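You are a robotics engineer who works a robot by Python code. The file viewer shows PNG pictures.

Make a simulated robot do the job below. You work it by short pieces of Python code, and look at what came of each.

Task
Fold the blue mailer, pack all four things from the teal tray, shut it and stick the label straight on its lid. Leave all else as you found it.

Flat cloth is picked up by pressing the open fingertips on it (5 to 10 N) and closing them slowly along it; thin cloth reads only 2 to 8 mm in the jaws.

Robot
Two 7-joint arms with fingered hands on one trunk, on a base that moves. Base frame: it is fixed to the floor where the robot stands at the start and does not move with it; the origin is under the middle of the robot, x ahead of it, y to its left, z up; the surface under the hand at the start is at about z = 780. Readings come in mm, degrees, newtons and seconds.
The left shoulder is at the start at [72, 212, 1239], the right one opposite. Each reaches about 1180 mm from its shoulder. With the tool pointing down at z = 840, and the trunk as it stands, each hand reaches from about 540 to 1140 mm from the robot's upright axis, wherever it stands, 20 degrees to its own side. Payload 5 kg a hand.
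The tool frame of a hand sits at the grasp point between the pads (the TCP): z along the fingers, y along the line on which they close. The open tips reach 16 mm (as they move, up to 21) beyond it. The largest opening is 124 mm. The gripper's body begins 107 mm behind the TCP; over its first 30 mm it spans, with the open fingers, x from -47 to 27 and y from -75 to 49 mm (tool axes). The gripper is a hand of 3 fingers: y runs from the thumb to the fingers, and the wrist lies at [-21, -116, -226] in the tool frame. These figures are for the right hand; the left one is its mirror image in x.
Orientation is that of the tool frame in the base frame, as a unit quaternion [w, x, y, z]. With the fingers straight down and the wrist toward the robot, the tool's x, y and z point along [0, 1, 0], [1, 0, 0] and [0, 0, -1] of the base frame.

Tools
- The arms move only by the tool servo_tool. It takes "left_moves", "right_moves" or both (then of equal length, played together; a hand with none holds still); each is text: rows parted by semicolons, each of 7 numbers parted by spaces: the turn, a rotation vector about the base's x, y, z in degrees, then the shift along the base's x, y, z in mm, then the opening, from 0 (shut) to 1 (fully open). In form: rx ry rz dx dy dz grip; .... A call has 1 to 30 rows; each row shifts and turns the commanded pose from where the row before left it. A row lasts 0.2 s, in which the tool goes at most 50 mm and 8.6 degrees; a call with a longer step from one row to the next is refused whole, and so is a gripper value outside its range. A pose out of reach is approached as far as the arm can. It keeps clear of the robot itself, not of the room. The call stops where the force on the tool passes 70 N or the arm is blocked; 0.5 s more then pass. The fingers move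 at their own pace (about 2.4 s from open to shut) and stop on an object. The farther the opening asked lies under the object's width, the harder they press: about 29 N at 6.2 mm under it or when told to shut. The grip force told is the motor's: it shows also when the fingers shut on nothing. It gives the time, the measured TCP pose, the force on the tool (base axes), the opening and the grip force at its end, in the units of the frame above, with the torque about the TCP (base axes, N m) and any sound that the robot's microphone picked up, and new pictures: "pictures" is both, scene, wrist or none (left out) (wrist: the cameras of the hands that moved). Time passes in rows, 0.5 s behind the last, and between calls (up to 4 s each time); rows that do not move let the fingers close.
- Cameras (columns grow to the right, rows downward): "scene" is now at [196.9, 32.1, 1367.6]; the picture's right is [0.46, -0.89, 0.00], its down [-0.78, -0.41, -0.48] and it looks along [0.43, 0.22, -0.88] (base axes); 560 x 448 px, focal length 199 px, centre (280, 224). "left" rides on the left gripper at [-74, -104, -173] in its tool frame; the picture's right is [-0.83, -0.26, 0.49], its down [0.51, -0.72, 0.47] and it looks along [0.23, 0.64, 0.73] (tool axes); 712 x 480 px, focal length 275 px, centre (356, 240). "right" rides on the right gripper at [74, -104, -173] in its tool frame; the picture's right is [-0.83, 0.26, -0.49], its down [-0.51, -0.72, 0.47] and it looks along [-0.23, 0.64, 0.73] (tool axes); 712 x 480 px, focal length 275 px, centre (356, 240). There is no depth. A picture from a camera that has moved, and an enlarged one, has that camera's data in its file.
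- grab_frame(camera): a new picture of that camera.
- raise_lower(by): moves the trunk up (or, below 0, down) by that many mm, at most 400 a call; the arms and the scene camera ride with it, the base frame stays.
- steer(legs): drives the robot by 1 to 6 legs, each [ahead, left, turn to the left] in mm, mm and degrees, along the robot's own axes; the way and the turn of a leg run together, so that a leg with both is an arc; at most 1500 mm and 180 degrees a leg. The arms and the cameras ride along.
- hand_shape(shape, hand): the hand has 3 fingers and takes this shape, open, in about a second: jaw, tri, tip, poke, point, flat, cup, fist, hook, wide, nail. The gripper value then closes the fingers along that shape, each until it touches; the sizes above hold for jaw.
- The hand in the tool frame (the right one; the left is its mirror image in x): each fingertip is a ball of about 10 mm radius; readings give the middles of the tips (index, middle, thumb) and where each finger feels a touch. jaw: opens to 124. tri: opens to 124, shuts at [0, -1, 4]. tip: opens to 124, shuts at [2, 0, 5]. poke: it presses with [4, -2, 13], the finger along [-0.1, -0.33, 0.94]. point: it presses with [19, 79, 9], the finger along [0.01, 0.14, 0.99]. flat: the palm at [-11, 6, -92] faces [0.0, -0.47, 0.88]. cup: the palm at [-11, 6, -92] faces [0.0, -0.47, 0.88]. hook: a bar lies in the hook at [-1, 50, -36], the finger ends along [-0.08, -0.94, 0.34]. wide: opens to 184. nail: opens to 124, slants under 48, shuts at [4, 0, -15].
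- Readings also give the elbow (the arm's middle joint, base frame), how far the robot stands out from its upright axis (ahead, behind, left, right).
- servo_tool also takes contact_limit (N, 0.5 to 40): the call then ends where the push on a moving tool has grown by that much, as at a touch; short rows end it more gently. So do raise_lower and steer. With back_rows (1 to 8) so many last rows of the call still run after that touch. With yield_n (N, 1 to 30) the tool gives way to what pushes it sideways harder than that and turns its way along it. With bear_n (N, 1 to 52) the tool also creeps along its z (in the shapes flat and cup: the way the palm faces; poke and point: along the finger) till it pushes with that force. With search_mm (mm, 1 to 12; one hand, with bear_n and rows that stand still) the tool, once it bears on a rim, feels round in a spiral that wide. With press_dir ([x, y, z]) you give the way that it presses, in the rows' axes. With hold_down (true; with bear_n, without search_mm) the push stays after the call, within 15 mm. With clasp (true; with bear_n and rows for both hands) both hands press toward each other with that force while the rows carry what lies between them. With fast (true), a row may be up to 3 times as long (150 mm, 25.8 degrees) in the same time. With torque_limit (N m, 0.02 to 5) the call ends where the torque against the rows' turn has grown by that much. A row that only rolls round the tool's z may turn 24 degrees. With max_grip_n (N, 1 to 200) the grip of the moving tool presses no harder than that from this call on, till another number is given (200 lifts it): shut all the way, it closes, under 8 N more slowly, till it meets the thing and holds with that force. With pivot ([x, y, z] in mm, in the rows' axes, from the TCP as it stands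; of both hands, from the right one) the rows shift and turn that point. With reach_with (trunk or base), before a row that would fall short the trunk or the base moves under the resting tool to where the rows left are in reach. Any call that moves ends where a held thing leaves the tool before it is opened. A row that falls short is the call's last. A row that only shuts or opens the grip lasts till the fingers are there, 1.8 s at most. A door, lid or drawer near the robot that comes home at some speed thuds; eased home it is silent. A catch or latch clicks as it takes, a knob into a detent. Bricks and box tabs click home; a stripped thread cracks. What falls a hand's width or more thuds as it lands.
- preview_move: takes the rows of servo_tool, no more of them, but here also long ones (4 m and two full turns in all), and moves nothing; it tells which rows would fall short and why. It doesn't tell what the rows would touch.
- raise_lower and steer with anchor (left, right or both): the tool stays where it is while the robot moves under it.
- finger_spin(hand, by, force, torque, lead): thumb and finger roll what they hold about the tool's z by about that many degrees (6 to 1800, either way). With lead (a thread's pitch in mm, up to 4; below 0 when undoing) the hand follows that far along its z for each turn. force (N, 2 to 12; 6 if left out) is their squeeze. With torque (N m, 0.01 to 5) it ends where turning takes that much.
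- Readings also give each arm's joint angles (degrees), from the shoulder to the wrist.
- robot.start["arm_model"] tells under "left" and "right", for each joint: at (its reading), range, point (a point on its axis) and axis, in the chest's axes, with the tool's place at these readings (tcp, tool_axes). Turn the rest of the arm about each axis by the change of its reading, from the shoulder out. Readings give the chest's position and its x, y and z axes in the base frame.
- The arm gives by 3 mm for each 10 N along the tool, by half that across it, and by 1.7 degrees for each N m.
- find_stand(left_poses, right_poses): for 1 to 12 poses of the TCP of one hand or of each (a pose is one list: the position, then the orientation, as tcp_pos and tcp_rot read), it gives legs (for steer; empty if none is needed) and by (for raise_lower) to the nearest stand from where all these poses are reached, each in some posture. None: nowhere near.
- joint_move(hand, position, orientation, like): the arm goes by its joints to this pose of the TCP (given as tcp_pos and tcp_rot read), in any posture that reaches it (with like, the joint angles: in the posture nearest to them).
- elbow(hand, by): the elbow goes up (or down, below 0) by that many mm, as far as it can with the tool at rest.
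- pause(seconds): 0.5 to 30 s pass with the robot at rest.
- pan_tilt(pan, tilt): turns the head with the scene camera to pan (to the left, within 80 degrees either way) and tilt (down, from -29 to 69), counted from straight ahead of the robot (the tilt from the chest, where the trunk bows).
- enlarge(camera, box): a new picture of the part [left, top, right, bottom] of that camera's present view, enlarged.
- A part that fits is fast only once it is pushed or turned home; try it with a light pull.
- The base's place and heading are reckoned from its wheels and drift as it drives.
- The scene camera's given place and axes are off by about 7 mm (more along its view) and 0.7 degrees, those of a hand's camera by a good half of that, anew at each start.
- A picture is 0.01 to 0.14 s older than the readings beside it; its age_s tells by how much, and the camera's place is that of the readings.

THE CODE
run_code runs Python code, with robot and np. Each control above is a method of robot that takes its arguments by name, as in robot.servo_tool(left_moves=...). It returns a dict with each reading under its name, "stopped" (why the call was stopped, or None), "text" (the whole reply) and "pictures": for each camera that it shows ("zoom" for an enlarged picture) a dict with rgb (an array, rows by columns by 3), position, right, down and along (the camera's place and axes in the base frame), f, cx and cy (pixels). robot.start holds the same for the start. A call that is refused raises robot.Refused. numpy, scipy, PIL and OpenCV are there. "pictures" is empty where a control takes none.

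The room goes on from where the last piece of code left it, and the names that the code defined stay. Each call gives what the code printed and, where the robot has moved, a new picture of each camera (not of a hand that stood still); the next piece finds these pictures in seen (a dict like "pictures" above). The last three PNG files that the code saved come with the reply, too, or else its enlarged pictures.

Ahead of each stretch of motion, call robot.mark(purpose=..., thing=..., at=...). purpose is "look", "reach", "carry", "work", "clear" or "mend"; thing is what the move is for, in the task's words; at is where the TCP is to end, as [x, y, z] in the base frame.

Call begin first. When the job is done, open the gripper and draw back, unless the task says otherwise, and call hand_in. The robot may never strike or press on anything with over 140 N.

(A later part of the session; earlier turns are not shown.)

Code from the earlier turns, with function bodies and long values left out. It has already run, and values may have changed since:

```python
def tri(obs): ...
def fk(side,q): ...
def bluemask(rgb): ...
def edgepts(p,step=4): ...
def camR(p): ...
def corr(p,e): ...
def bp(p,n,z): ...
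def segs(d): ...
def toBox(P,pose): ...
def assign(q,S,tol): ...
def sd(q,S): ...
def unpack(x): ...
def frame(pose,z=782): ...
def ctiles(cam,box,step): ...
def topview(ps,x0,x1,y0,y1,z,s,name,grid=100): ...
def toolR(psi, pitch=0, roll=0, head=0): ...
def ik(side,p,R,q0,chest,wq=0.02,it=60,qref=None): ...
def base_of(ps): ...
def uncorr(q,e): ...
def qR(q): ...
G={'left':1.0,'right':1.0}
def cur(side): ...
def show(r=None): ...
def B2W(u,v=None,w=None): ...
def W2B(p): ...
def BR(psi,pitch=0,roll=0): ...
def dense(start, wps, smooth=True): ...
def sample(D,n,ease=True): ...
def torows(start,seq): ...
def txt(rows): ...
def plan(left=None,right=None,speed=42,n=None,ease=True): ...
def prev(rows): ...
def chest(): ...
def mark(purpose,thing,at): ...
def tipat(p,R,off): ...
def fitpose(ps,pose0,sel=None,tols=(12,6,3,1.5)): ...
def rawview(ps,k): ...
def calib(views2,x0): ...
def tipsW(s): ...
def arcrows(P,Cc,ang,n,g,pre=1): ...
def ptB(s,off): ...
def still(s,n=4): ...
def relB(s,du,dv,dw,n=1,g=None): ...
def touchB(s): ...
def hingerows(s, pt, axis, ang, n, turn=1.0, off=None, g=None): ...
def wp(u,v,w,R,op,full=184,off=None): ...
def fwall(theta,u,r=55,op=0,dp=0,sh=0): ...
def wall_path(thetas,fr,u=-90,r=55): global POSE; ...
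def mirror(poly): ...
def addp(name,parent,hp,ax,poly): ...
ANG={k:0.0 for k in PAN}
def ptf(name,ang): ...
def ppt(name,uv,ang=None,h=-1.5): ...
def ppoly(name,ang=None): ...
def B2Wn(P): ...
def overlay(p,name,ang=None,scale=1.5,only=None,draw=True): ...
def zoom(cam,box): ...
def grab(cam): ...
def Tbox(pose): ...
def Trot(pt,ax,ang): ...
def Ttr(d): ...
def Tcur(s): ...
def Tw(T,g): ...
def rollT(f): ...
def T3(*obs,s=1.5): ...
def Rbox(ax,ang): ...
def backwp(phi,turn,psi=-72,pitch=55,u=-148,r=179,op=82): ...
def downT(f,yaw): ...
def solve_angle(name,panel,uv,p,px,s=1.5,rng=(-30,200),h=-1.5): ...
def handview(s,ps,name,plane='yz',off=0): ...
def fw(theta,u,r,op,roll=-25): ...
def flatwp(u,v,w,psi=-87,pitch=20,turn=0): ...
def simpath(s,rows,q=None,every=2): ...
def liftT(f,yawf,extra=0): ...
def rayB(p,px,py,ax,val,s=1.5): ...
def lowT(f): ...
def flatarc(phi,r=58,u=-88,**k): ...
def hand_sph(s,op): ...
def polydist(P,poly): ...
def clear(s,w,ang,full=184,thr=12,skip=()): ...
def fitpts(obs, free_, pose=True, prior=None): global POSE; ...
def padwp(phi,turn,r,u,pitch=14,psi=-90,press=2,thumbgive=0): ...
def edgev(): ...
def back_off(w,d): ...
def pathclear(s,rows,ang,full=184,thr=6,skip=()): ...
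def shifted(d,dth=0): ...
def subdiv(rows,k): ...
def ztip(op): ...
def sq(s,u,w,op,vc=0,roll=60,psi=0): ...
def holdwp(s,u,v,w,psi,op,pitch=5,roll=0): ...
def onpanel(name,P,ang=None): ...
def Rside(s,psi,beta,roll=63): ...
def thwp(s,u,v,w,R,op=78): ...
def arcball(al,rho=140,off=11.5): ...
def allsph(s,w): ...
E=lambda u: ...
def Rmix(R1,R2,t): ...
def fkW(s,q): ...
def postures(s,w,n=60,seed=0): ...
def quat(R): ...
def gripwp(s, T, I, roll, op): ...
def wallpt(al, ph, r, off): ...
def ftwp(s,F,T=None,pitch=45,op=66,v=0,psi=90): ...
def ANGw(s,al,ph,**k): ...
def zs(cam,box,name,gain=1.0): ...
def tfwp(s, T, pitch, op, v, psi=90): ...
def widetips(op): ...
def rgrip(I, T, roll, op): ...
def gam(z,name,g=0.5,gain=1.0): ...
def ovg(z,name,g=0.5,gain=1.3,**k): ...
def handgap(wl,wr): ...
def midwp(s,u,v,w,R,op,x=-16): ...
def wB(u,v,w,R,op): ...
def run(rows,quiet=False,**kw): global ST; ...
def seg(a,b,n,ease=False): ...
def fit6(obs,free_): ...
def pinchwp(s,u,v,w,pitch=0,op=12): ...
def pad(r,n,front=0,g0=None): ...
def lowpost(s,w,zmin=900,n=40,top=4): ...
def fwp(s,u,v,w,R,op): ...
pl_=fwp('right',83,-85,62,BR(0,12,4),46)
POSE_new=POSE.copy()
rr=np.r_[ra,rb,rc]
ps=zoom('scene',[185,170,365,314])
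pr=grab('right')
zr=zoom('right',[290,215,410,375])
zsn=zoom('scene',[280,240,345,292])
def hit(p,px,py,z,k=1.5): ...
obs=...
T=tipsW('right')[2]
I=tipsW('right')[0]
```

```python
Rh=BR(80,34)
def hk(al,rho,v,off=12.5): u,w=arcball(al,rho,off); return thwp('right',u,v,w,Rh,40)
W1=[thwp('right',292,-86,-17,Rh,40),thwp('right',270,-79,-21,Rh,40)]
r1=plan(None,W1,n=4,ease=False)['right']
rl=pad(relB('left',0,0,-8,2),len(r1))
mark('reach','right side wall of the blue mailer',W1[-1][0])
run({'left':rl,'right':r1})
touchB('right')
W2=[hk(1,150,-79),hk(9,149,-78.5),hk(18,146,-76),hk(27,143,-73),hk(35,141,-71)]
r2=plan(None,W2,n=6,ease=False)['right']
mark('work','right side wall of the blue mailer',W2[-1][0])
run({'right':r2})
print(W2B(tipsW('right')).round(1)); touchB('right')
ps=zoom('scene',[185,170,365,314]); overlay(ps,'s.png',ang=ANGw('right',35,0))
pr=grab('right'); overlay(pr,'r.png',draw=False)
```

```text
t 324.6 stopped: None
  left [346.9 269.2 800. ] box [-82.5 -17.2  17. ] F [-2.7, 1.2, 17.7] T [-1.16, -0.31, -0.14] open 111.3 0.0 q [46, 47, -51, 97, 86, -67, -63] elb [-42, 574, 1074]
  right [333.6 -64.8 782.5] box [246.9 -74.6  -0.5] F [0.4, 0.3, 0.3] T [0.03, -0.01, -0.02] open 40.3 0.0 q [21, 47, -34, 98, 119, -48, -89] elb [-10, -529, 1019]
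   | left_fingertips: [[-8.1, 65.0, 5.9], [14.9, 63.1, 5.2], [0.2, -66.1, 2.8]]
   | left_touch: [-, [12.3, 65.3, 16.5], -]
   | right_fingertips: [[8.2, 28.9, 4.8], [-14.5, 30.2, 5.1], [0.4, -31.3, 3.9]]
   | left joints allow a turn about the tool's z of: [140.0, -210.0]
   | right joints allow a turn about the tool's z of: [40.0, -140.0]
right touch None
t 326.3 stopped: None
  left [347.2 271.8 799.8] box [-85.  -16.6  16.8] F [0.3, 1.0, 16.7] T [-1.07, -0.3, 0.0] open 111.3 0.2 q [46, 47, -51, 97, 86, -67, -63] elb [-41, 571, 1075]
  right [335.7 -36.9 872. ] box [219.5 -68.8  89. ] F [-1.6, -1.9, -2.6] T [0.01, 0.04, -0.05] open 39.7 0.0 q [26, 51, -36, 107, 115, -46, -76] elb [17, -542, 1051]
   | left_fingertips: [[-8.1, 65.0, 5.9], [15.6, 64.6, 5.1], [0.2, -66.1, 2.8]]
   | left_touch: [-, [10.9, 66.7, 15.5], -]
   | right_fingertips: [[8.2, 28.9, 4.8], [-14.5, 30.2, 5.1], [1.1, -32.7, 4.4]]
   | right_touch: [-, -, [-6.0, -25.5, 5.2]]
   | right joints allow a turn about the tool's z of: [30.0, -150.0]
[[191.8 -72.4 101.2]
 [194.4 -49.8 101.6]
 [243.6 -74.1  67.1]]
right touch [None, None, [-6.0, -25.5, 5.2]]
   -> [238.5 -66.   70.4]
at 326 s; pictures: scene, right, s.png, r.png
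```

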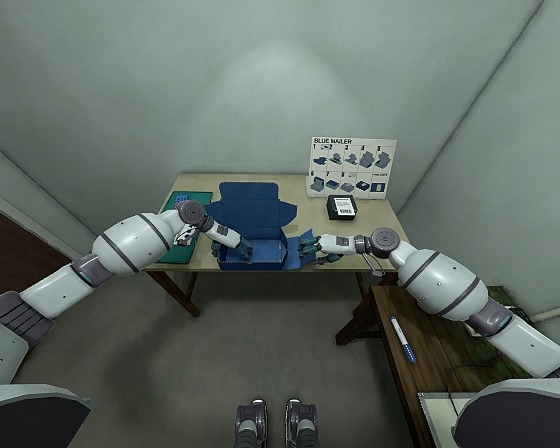

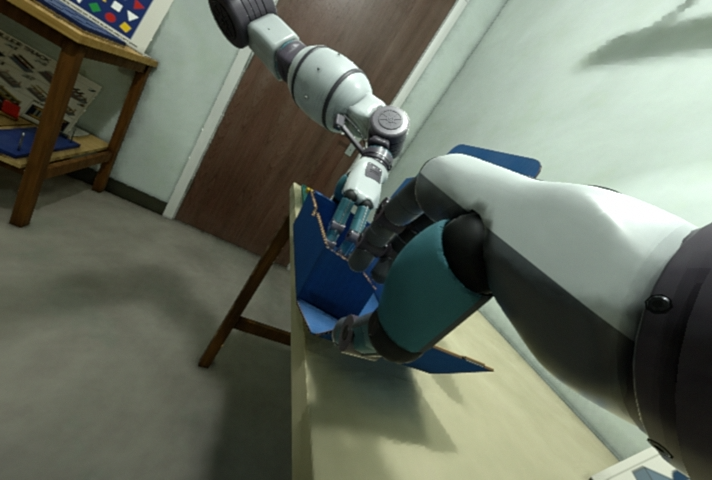

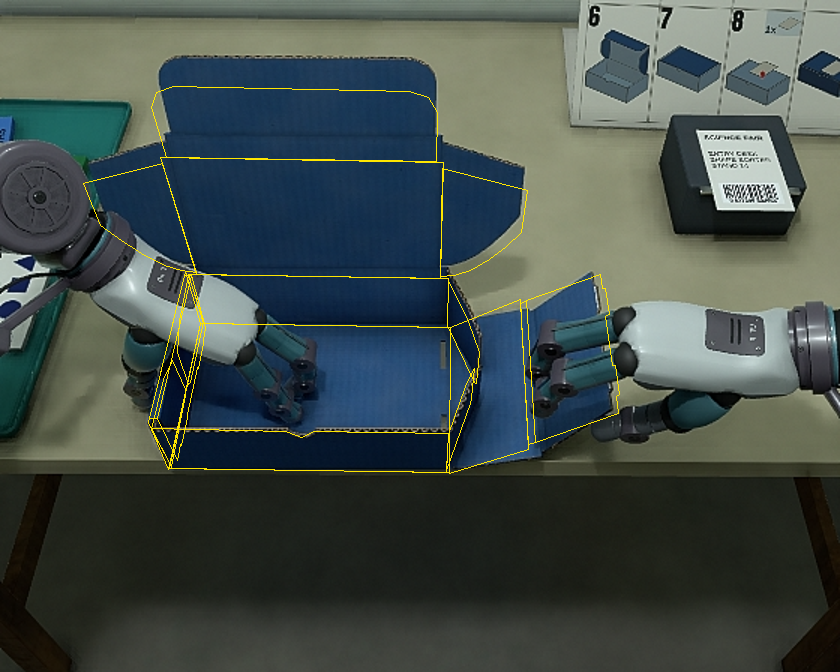

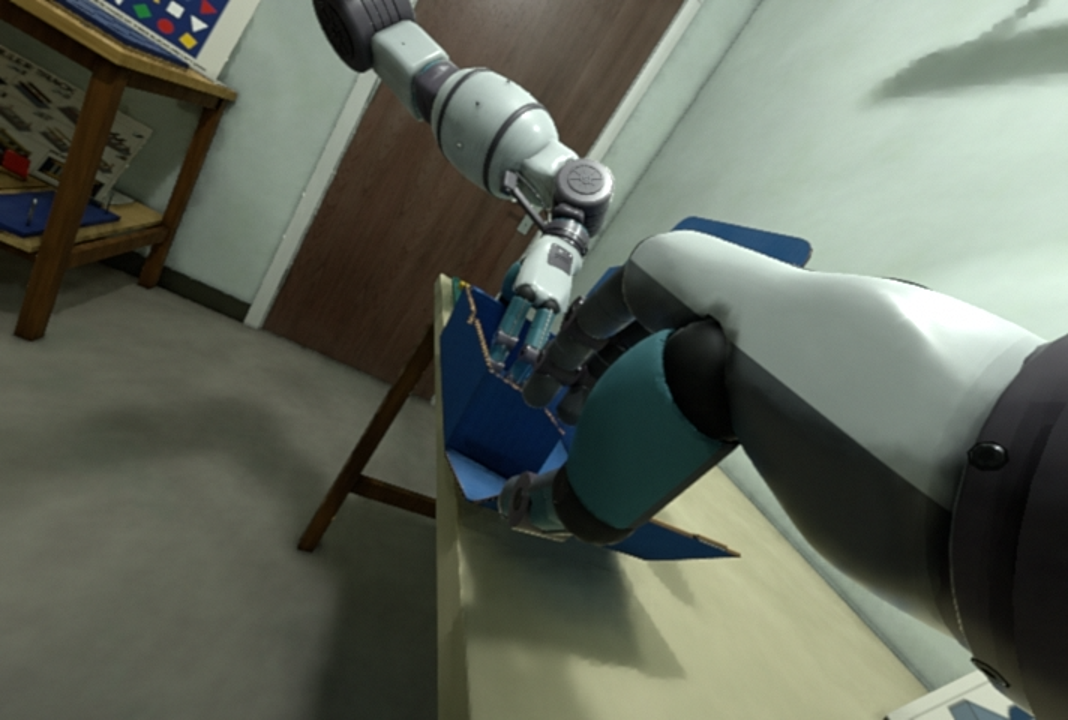

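```python
zsn=zoom('scene',[270,225,345,285]); ovg(zsn,'s.png',0.8,1.1,draw=False)
pl=grab('left'); overlay(pl,'l.png',draw=False)
```

```text
at 326 s; pictures: s.png, l.png
```

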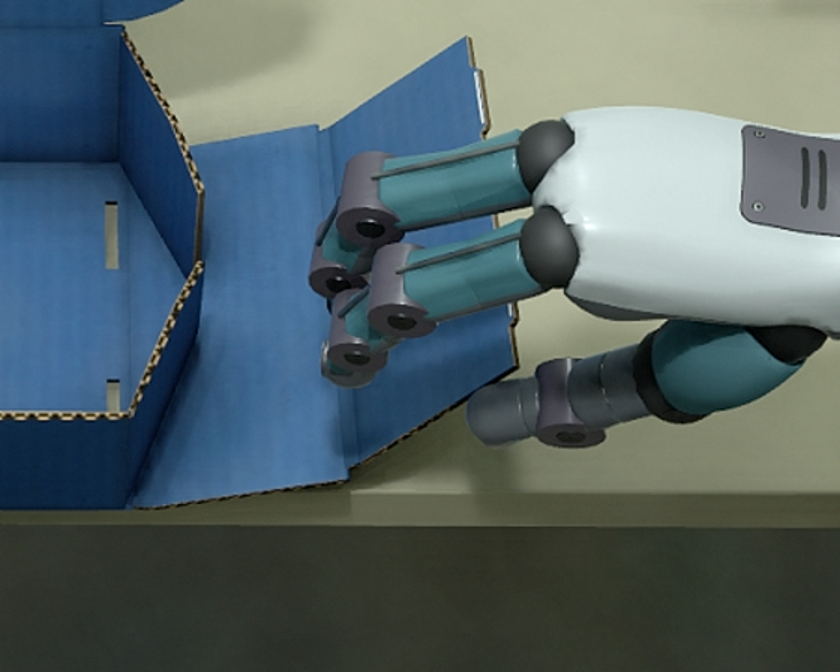

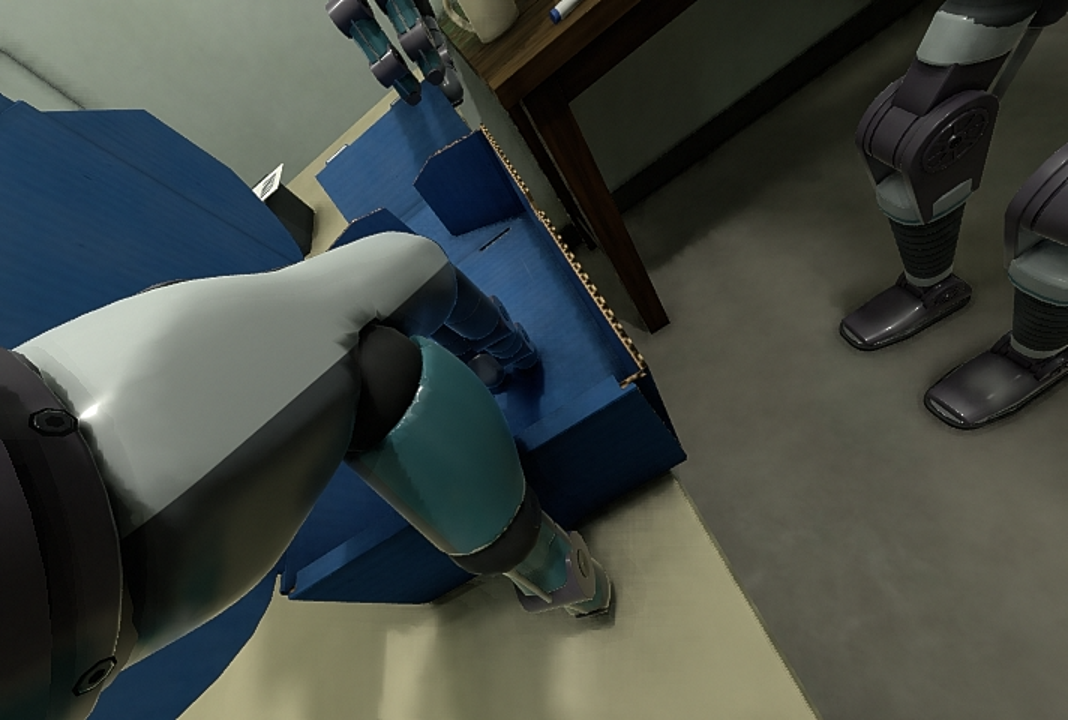

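```python
ANG.update(oR=18,sR=16,iR=16,B=85.5)
obs=[(zsn,468,38,'iR',(280.5,70.4)),(zsn,517,368,'iR',(280.5,-70.4)),(zsn,318,125,'oR',(198.5,77.3)),(zsn,346,482,'oR',(198.5,-77.3)),(zsn,134,507,'base',(120.3,-77.3)),(zsn,130,415,'F',(117.3,-153.8)),(zsn,122,26,'B',(117.3,154)),(zsn,200,263,'eFR',(189,-136)),(zsn,201,190,'eBR',(189,136)),(zsn,111,205,'base',(113.8,56)),
(ps,168,469,'base',(-120.3,-76.3)),(ps,151,430,'F',(-117.3,-153.8)),(ps,524,168,'fR',(177.6,272)),(pl,686,459,'oL',(-120.3,-77.3)),(pl,289,599,'oL',(-198.5,77.3)),(pl,316,177,'iR',(280.5,70.4)),(pl,414,184,'eFR',(189,-136)),(pl,483,127,'F',(117.3,-153.8))]
fitpts(obs,['F','B','oR','iR','eFR','eBR']); ph=ANG['sR']+ANG['iR']; ANG.update(sR=ph/2,iR=ph/2)
print(W2B(tipsW('right')).round(1),ppt('eFR',(189,-110)),ppt('eBR',(189,110)))
Rs=BR(88,28)
def sw(u,v,w,R=Rs,op=56): return thwp('right',u,v,w,R,op)
WA=[sw(262,-78,28,BR(82,32),48),sw(268,-62,14,BR(84,30),54),sw(258,-8,13),sw(232,-3,12)]
WB=[sw(206,-3,12),sw(191,-3,19),sw(186,-3,36),sw(188,-3,70,BR(88,30)),sw(176,-3,104,BR(88,33)),sw(153,-3,130,BR(88,36))]
for w in WA+WB: s_=allsph('right',w); print({k:s_[k] for k in ('Ttip','Tip','Itip','Mtip','Idip','Tbase')})
ra=plan(None,WA,n=6,ease=False)['right']; rb=torows((WA[-1][0],WA[-1][1]),sample(dense(WA[-1],WB),10,False))
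rr=np.r_[ra,rb]; print(np.linalg.norm(rr[:,3:6],axis=1).round()); simpath('right',rr,every=3)
```

```text
pose [377.3 190.1   8.5] {'F': 84.8, 'B': 84.8, 'oR': 17.4, 'iR': 19.3, 'eFR': 68.2, 'eBR': 66.7} res [0.3 0.5 1.1 1.4 1.1 0.8 0.3 0.1 0.3 0.6 2.5 1.4 0.3 1.  1.  0.4 0.1 1.8]
[[190.6 -77.8 101.2]
 [193.6 -55.3 101.6]
 [242.3 -80.4  67.1]] [143.96757805 -13.07811457  38.10320043] [145.60837324  13.72652466  37.99400193]
{'Ttip': [262.0, -78.0, 28.0], 'Tip': [282.0, -81.0, 34.0], 'Itip': [203.0, -79.0, 63.0], 'Mtip': [206.0, -54.0, 63.0], 'Idip': [196.0, -78.0, 81.0], 'Tbase': [320.0, -86.0, 102.0]}
{'Ttip': [268.0, -62.0, 14.0], 'Tip': [287.0, -64.0, 22.0], 'Itip': [202.0, -64.0, 50.0], 'Mtip': [205.0, -39.0, 50.0], 'Idip': [196.0, -63.0, 68.0], 'Tbase': [321.0, -68.0, 92.0]}
{'Ttip': [258.0, -8.0, 13.0], 'Tip': [277.0, -9.0, 22.0], 'Itip': [190.0, -15.0, 48.0], 'Mtip': [191.0, 10.0, 48.0], 'Idip': [183.0, -14.0, 65.0], 'Tbase': [308.0, -10.0, 93.0]}
{'Ttip': [232.0, -3.0, 12.0], 'Tip': [251.0, -4.0, 21.0], 'Itip': [164.0, -10.0, 47.0], 'Mtip': [165.0, 15.0, 47.0], 'Idip': [157.0, -9.0, 64.0], 'Tbase': [282.0, -5.0, 92.0]}
{'Ttip': [206.0, -3.0, 12.0], 'Tip': [225.0, -4.0, 21.0], 'Itip': [138.0, -10.0, 47.0], 'Mtip': [139.0, 15.0, 47.0], 'Idip': [131.0, -9.0, 64.0], 'Tbase': [256.0, -5.0, 92.0]}
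{'Ttip': [191.0, -3.0, 19.0], 'Tip': [210.0, -4.0, 28.0], 'Itip': [123.0, -10.0, 54.0], 'Mtip': [124.0, 15.0, 54.0], 'Idip': [116.0, -9.0, 71.0], 'Tbase': [241.0, -5.0, 99.0]}
{'Ttip': [186.0, -3.0, 36.0], 'Tip': [205.0, -4.0, 45.0], 'Itip': [118.0, -10.0, 71.0], 'Mtip': [119.0, 15.0, 71.0], 'Idip': [111.0, -9.0, 88.0], 'Tbase': [236.0, -5.0, 116.0]}
{'Ttip': [188.0, -3.0, 70.0], 'Tip': [207.0, -4.0, 78.0], 'Itip': [121.0, -10.0, 107.0], 'Mtip': [122.0, 15.0, 107.0], 'Idip': [114.0, -9.0, 125.0], 'Tbase': [241.0, -5.0, 148.0]}
{'Ttip': [176.0, -3.0, 104.0], 'Tip': [196.0, -4.0, 111.0], 'Itip': [111.0, -10.0, 145.0], 'Mtip': [112.0, 15.0, 145.0], 'Idip': [105.0, -10.0, 163.0], 'Tbase': [233.0, -5.0, 179.0]}
{'Ttip': [153.0, -3.0, 130.0], 'Tip': [173.0, -4.0, 136.0], 'Itip': [90.0, -10.0, 174.0], 'Mtip': [91.0, 15.0, 174.0], 'Idip': [86.0, -10.0, 192.0], 'Tbase': [213.0, -5.0, 202.0]}
[24. 22. 22. 24. 23. 23. 17. 17. 16. 16. 16. 17. 16. 17. 16. 17.]
0 [26, 50, -36, 104, 116, -48, -79] 0.0 elb [14, -539, 1044] wr [356, -266, 976]
3 [35, 45, -40, 93, 113, -57, -82] 0.0 elb [65, -499, 1033] wr [424, -250, 960]
6 [40, 40, -44, 90, 110, -57, -79] 0.0 elb [98, -461, 1023] wr [447, -196, 961]
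9 [42, 40, -45, 93, 108, -56, -74] 0.0 elb [109, -457, 1027] wr [443, -169, 992]
12 [42, 41, -43, 97, 111, -56, -72] 0.0 elb [110, -464, 1034] wr [444, -172, 1028]
15 [42, 39, -42, 99, 112, -55, -70] 0.0 elb [115, -455, 1031] wr [441, -155, 1053]
at 326 s; pictures: none, as the robot has not moved
```

```python
vv=-6.5
WA=[sw(262,-79,28,BR(82,32),52),sw(268,-64,14,BR(84,30),56),sw(258,-12,13),sw(232,vv,12.5)]
WB=[sw(206,vv,12.5),sw(191,vv,19),sw(186,vv,36),sw(188,vv,70,BR(88,30)),sw(176,vv,104,BR(88,33)),sw(150,vv,130,BR(88,36))]
ra=plan(None,WA,n=6,ease=False)['right']; rb=torows((WA[-1][0],WA[-1][1]),sample(dense(WA[-1],WB),10,False))
mark('work','right side wall of the blue mailer',WB[-1][0])
run({'right':np.r_[ra,rb]})
print(W2B(tipsW('right')).round(1)); touchB('right')
ps=zoom('scene',[185,170,365,314]); overlay(ps,'s.png',ang=ANGw('right',72,30))
pr=grab('right'); overlay(pr,'r.png',draw=False)
pl=grab('left'); overlay(pl,'l.png',draw=False)
```

```text
t 330.3 stopped: None
  left [348.9 270.3 799.2] box [-83.6 -16.2  16.2] F [0.2, 1.6, 16.6] T [-1.07, -0.31, 0.07] open 111.3 0.0 q [46, 47, -51, 97, 86, -67, -62] elb [-41, 571, 1075]
  right [392.1  67.1 939.2] box [123.8  -3.5 156.2] F [-0.2, -0.2, 1.3] T [0.04, 0.01, 0.05] open 54.8 0.0 q [42, 39, -41, 100, 112, -54, -69] elb [115, -457, 1028]
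   | left_fingertips: [[-8.1, 65.0, 5.9], [14.4, 65.0, 5.7], [0.2, -66.1, 2.8]]
   | left_touch: [-, [10.0, 66.5, 15.9], -]
   | right_fingertips: [[8.8, 37.8, 4.3], [-16.2, 37.2, 5.0], [0.2, -36.7, 2.8]]
   | right_touch: [-, -, [0.9, -29.9, 10.4]]
   | right joints allow a turn about the tool's z of: [40.0, -140.0]
[[ 90.4 -11.2 175. ]
 [ 91.5  13.8 174.2]
 [151.8  -4.7 132.3]]
right touch [None, None, [0.9, -29.9, 10.4]]
   -> [141.8  -5.  130.2]
at 330 s; pictures: scene, right, s.png, r.png, l.png
```

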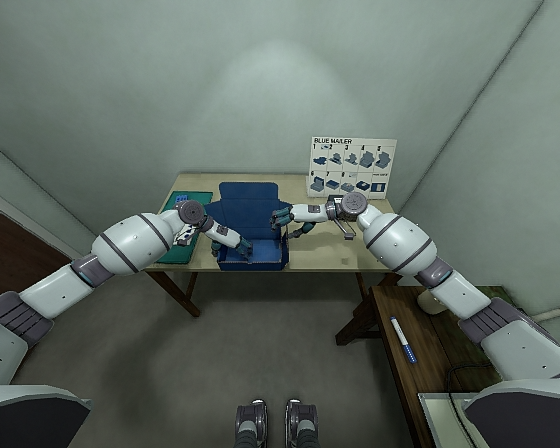

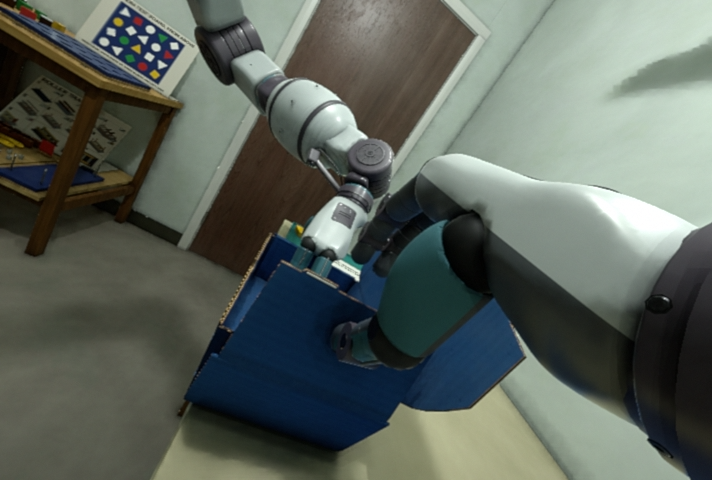

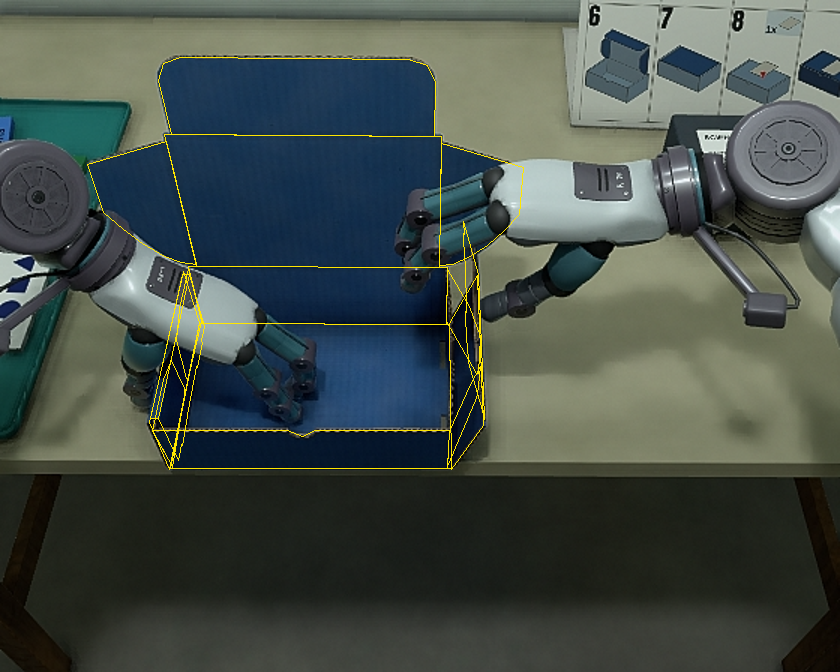

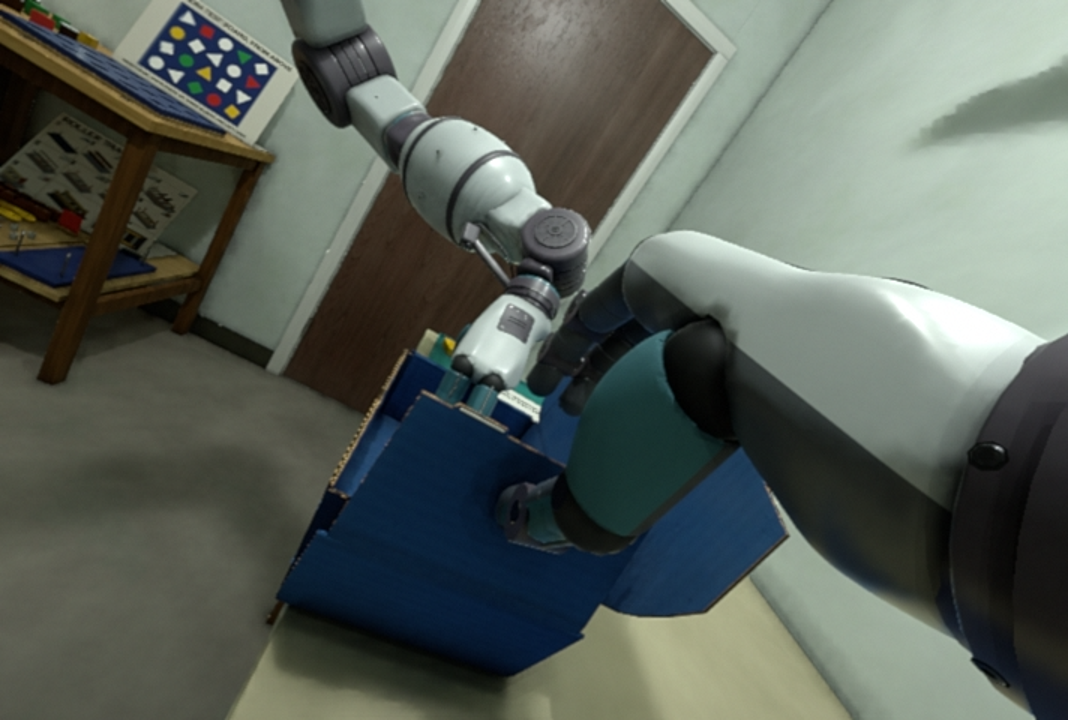

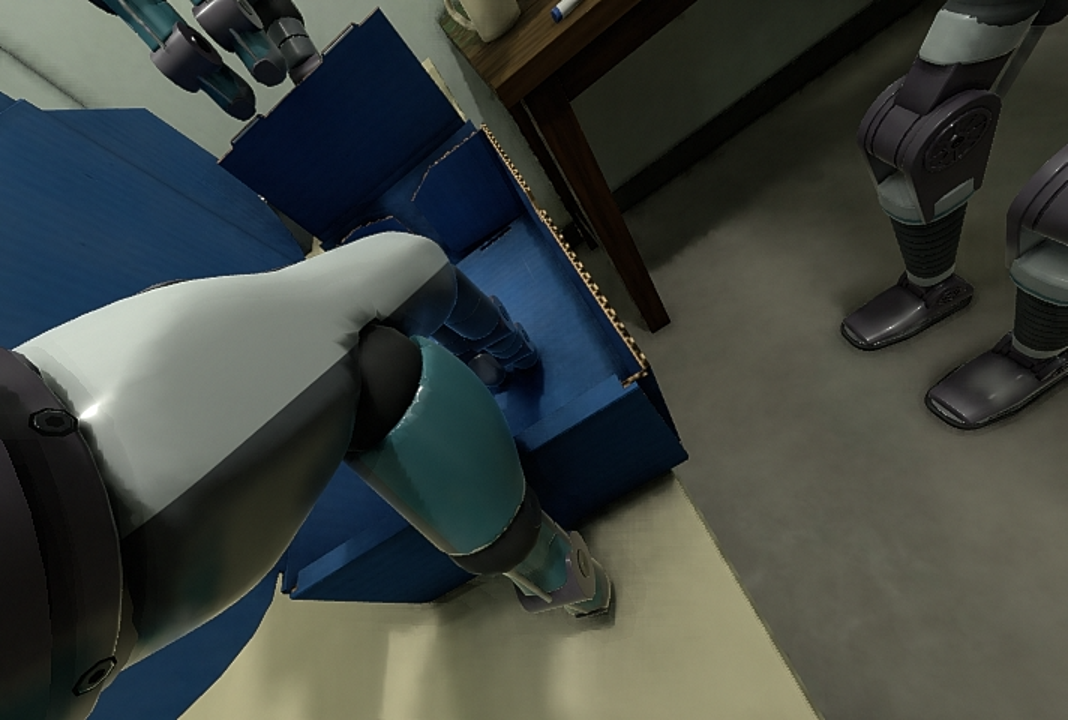

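```python
vv=-12
def fw_(u,w,pitch=36,op=56): return ftwp('right',(u,w),pitch=pitch,op=op,v=vv)
WA=[fw_(155,163),fw_(228,150),fw_(270,122),fw_(268,80),fw_(238,69)]
WB=[fw_(194,103),fw_(138,130),fw_(88,128,36,62),ftwp('right',(65,107),T=(134,55),v=vv),ftwp('right',(58,82),T=(132.5,46),v=vv)]
ra=plan(None,WA,n=10,ease=False)['right']; rb=torows((WA[-1][0],WA[-1][1]),sample(dense(WA[-1],WB),11,False))
rr=np.r_[ra,rb]; print(np.linalg.norm(rr[:,3:6],axis=1).round(),(rr[:,6]*184).round())
Lnow=(*cur('left'),111/184); print([handgap(Lnow,w) for w in WB[-3:]]); simpath('right',rr,every=4)
print([clear('right',w,ANG,thr=10,skip=('oR','sR','iR','eFR','eBR')) for w in WB])
mark('work','right side wall of the blue mailer',WB[-1][0])
run({'right':rr})
print(W2B(tipsW('right')).round(1)); touchB('right')
ps=zoom('scene',[185,170,365,314]); overlay(ps,'s.png',ang=ANGw('right',90,100))
pl=grab('left'); overlay(pl,'l.png',draw=False)
zr=zoom('right',[190,180,520,420]); ovg(zr,'r.png',0.7,1.2,draw=False)
```

```text
[26. 27. 26. 26. 27. 26. 26. 24. 24. 27. 24. 23. 24. 24. 23. 24. 23. 24.
 11.  6.  6.] [56. 56. 56. 56. 56. 56. 56. 56. 56. 56. 56. 56. 56. 56. 56. 59. 62. 65.
 64. 63. 62.]
[(94.7, 'Mpip', 'Mtip'), (63.8, 'Mpip', 'Mtip'), (44.7, 'Mpip', 'Mdip')]
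0 [41, 41, -40, 99, 114, -57, -72] 0.0 elb [104, -469, 1032] wr [440, -181, 1049]
4 [36, 46, -33, 95, 121, -66, -81] 0.0 elb [74, -510, 1047] wr [454, -284, 1030]
8 [34, 45, -32, 85, 123, -70, -91] 0.0 elb [61, -503, 1032] wr [461, -326, 957]
12 [36, 42, -37, 92, 119, -63, -83] 0.0 elb [77, -483, 1025] wr [448, -244, 989]
16 [40, 38, -42, 96, 113, -57, -76] 0.0 elb [102, -447, 1013] wr [435, -155, 1004]
20 [45, 37, -51, 96, 102, -53, -67] 0.0 elb [130, -433, 1025] wr [427, -105, 1004]
[[], [], [], [], []]
t 335.0 stopped: None
  left [348.8 270.4 799.4] box [-83.7 -16.3  16.4] F [1.0, 1.7, 16.5] T [-1.06, -0.31, 0.04] open 112.0 0.1 q [46, 47, -51, 97, 86, -67, -62] elb [-41, 571, 1075]
  right [376.3  95.1 851.9] box [ 93.8 -15.   68.9] F [0.2, 1.0, 2.8] T [-0.07, -0.02, 0.0] open 56.3 0.1 q [45, 36, -50, 96, 101, -54, -66] elb [130, -427, 1022]
   | left_fingertips: [[-8.1, 65.0, 5.9], [15.7, 64.9, 4.8], [0.2, -66.1, 2.8]]
   | left_touch: [-, [10.2, 66.7, 16.3], -]
   | right_fingertips: [[8.8, 37.8, 4.3], [-16.8, 38.8, 5.0], [0.7, -35.6, 2.6]]
   | right_touch: [-, -, [6.5, -39.8, 15.6]]
   | right joints allow a turn about the tool's z of: [170.0, -140.0]
[[ 57.9 -23.8  81.5]
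 [ 56.6   1.8  81.1]
 [124.7 -15.8  51.1]]
right touch [None, None, [6.5, -39.8, 15.6]]
   -> [122.9 -21.7  37.6]
at 335 s; pictures: scene, right, s.png, l.png, r.png
```

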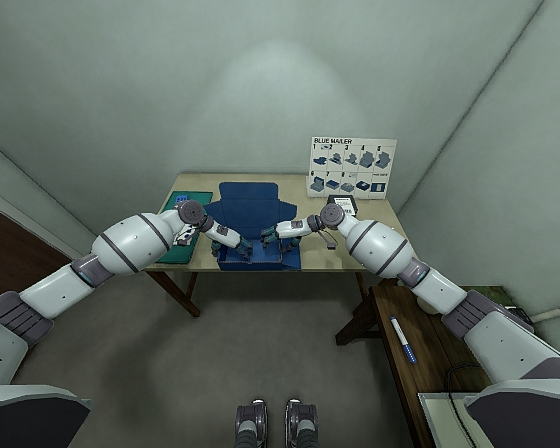

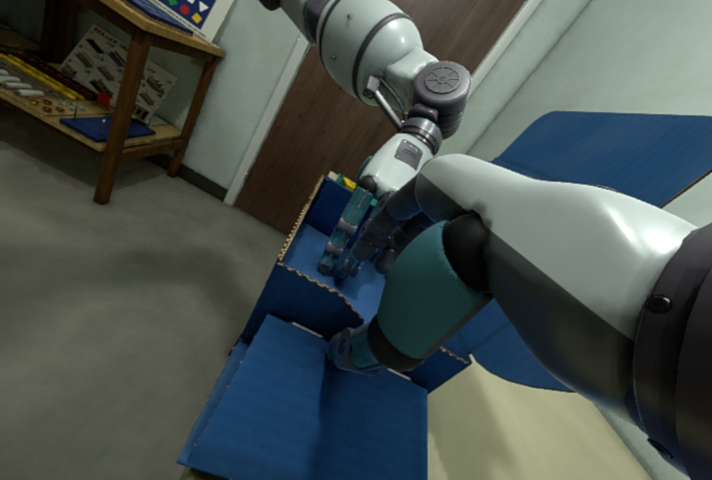

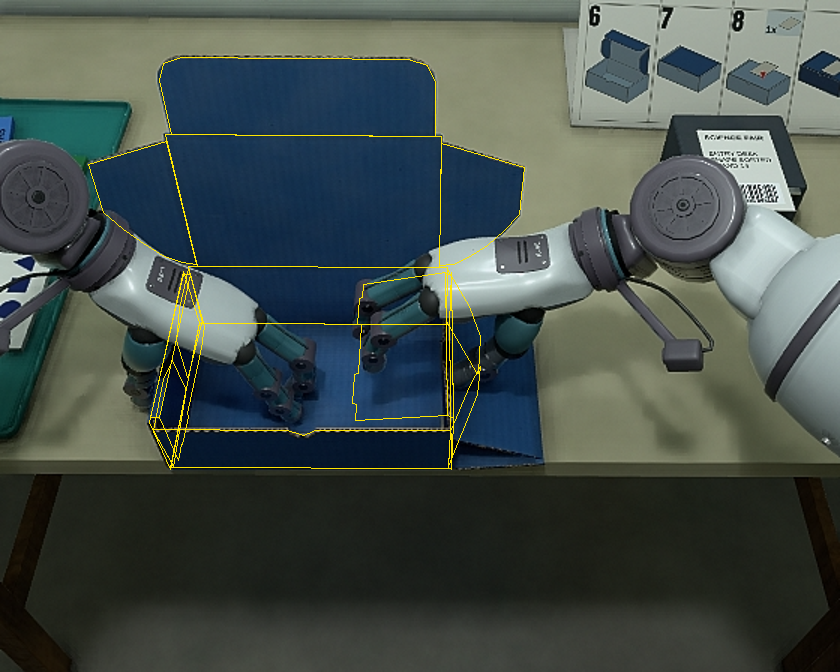

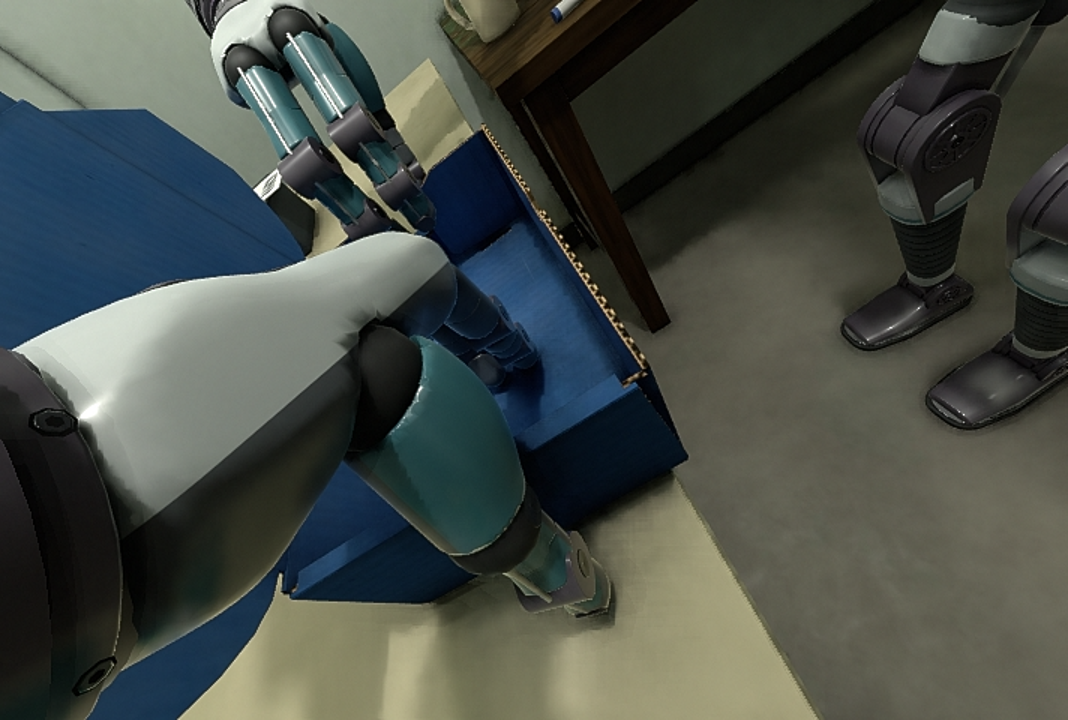

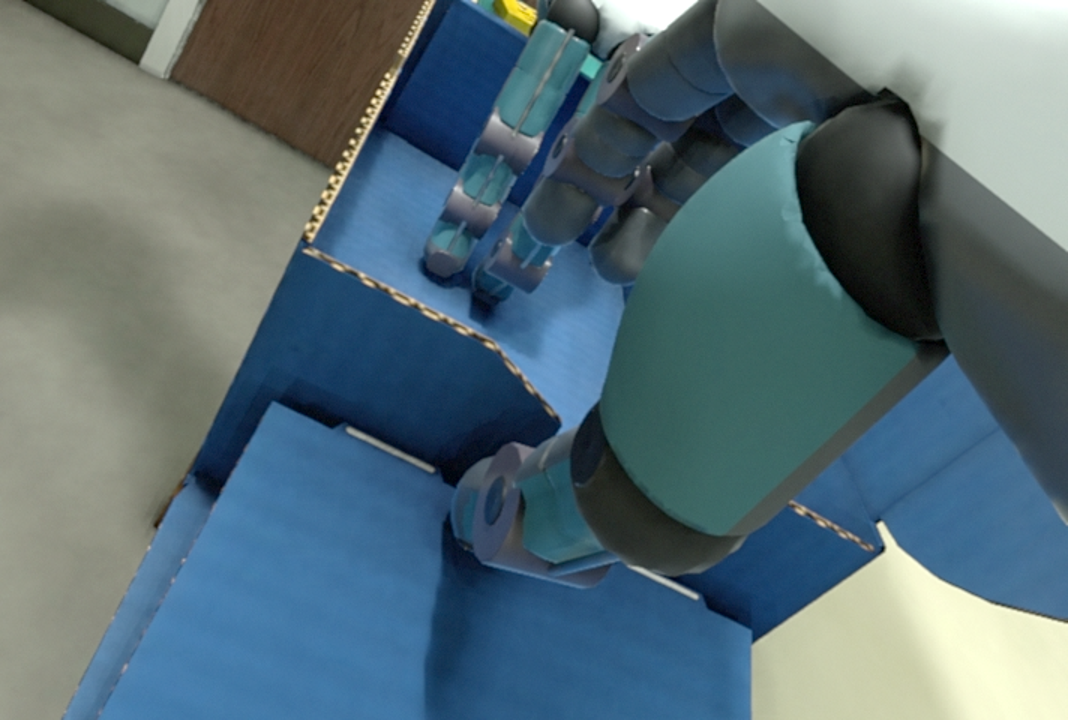

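```python
vv=-6.5
WA=[sw(141,-12,70,BR(89,27),62),sw(172,-10,88,BR(88,28),68),sw(208,-8,92,BR(88,28),70),sw(228,vv,80,BR(88,28),68)]
ra=plan(None,WA,n=6,ease=False)['right']
mark('mend','right side wall of the blue mailer',WA[-1][0])
run({'right':ra})
print(W2B(tipsW('right')).round(1)); touchB('right')
zsn=zoom('scene',[270,215,345,275]); ovg(zsn,'s.png',0.8,1.1,draw=False)
pl=grab('left'); overlay(pl,'l.png',draw=False)
pr=grab('right'); overlay(pr,'r.png',draw=False)
```

```text
t 337.1 stopped: None
  left [348.8 270.4 799.3] box [-83.7 -16.3  16.3] F [-0.1, 2.6, 16.0] T [-1.06, -0.31, 0.04] open 111.5 0.0 q [46, 47, -51, 97, 86, -67, -62] elb [-41, 571, 1075]
  right [400.6  -1.5 887.7] box [192.9  -5.3 104.7] F [0.4, 0.9, -0.3] T [0.03, 0.01, 0.02] open 68.0 0.0 q [42, 44, -43, 97, 110, -58, -71] elb [105, -487, 1049]
   | left_fingertips: [[-8.1, 65.0, 5.9], [15.7, 64.9, 4.8], [0.2, -66.1, 2.8]]
   | left_touch: [-, [10.7, 67.0, 15.7], -]
   | right_fingertips: [[8.8, 43.8, 5.6], [-16.1, 44.3, 5.1], [0.2, -44.6, 2.9]]
   | right joints allow a turn about the tool's z of: [200.0, -130.0]
[[151.3 -12.7 120.1]
 [151.9  12.2 120.9]
 [231.   -6.7  81.3]]
right touch None
at 337 s; pictures: scene, right, s.png, l.png, r.png
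```

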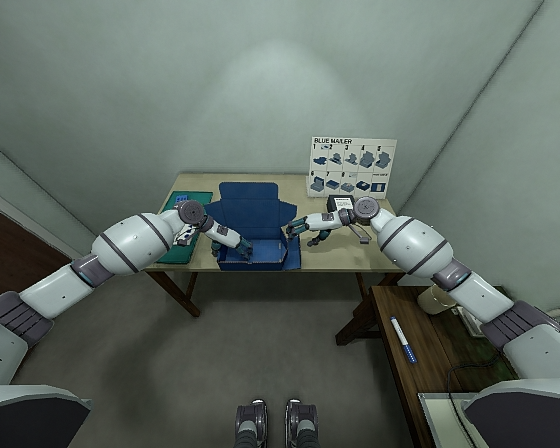

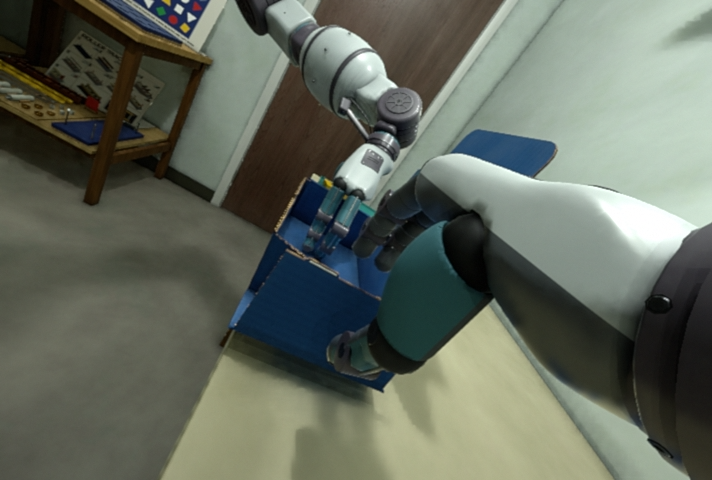

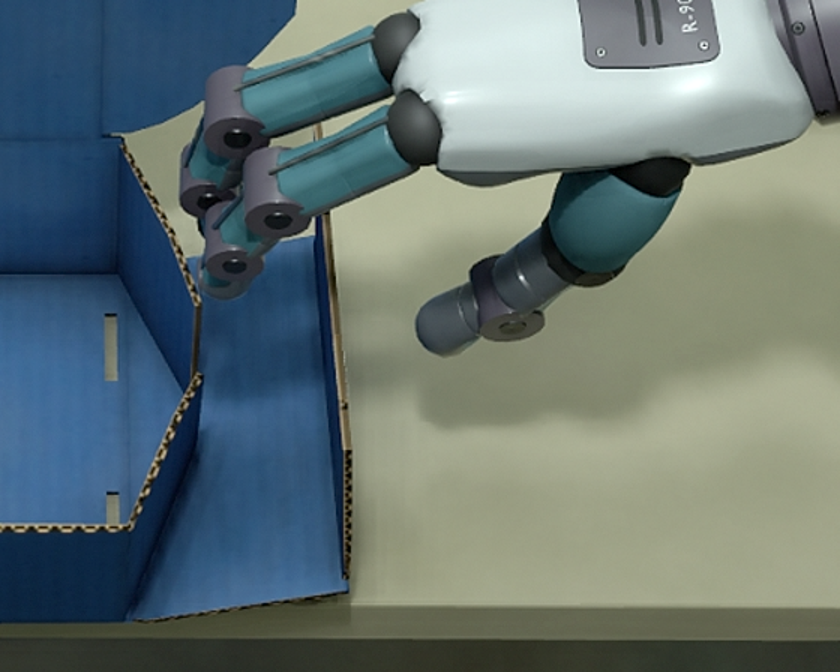

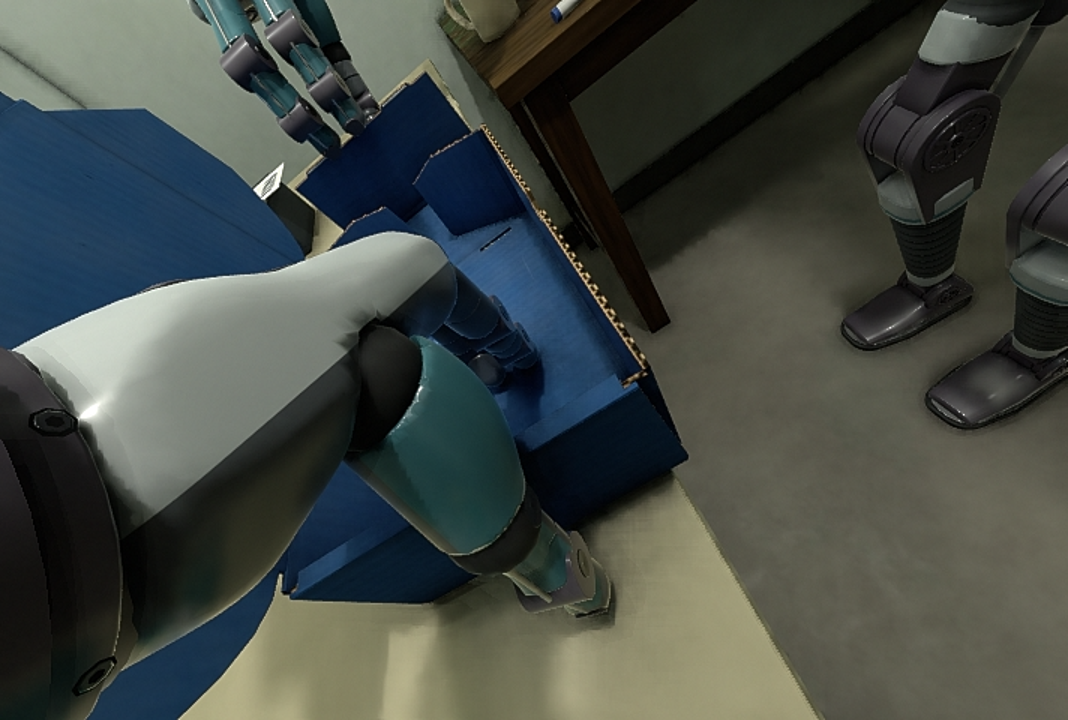

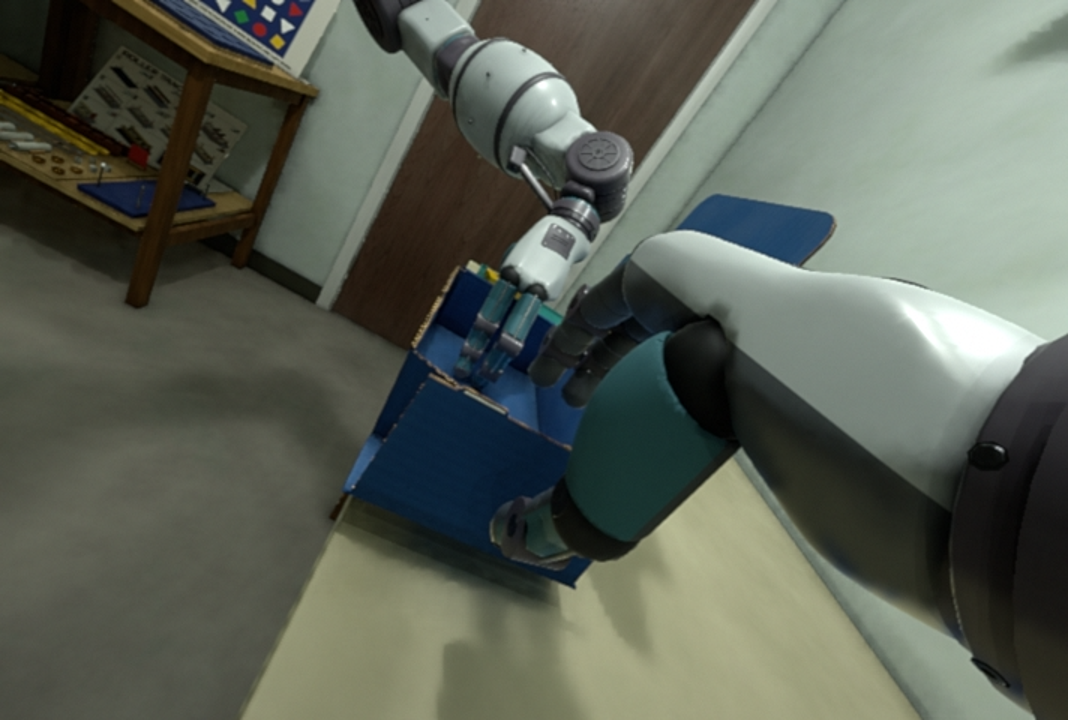

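```python
def sp(u,w,p,op,v=vv): return thwp('right',u,v,w,BR(88,p),op)
WB=[sp(224,45,28,60),sp(214,13,28,58),sp(201,14,28,58),sp(190,22,28,58),sp(182,30,31,72),sp(172,39,38,100,-8),sp(162,46,43,112,-10),sp(148,54,44,112,-12),sp(133,57,42,104,-12)]
S0=(*cur('right'),G['right']); rr=[]
for w,n in zip(WB,(1,2,2,2,2,2,2,2,2)):
    rr+=seg(S0,w,n).tolist(); S0=w
rr=np.array(rr); g=rr[:,6].copy(); rr[6:-1,6]=np.maximum(g[6:-1],g[7:]); print((rr[:,6]*184).round(),np.linalg.norm(rr[:,3:6],axis=1).round())
print([handgap(Lnow,w) for w in WB[-2:]])
mark('work','right side wall of the blue mailer',WB[-1][0])
run({'right':rr})
print(W2B(tipsW('right')).round(1)); touchB('right')
ps=zoom('scene',[185,170,365,314]); overlay(ps,'s.png',ang=ANGw('right',90,77))
pl=grab('left'); overlay(pl,'l.png',draw=False)
pr=grab('right'); overlay(pr,'r.png',draw=False)
```

```text
[ 60.  59.  58.  58.  58.  58.  65.  72.  86. 100. 106. 112. 112. 112.
 112. 108. 104.] [37. 16. 17.  6.  7.  6.  7.  9.  9. 14. 14.  9.  9.  9.  7.  7.  7.]
[(77.9, 'Mmcp', 'Mtip'), (64.4, 'Mmcp', 'Mtip')]
t 340.9 stopped: None
  left [348.5 273.9 798.8] box [-87.2 -16.1  15.8] F [-0.4, 6.6, 16.3] T [-0.85, -0.33, 0.1] open 104.3 0.0 q [46, 47, -51, 97, 86, -67, -62] elb [-40, 574, 1078]
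  right [380.4 101.9 884.9] box [ 87.7 -10.  101.9] F [-0.1, -1.4, 1.1] T [-0.11, -0.02, 0.03] open 107.4 20.0 q [38, 34, -41, 94, 116, -54, -79] elb [93, -424, 990]
   | left_fingertips: [[-8.8, 67.5, 1.9], [14.7, 60.4, 4.5], [0.6, -65.8, 4.4]]
   | left_touch: [-, [10.7, 61.1, 14.9], -]
   | right_fingertips: [[8.8, 58.0, 5.7], [-16.2, 59.9, 5.3], [0.2, -64.6, 3.8]]
   | right_touch: [-, -, [5.4, -74.7, 13.1]]
   | right joints allow a turn about the tool's z of: [40.0, -130.0]
[[ 40.2 -16.9 136.2]
 [ 40.1   8.1 137.7]
 [133.3 -12.   56.1]]
right touch [None, None, [5.4, -74.7, 13.1]]
   -> [134.5 -17.3  42.5]
at 341 s; pictures: scene, right, left, s.png, l.png, r.png
```

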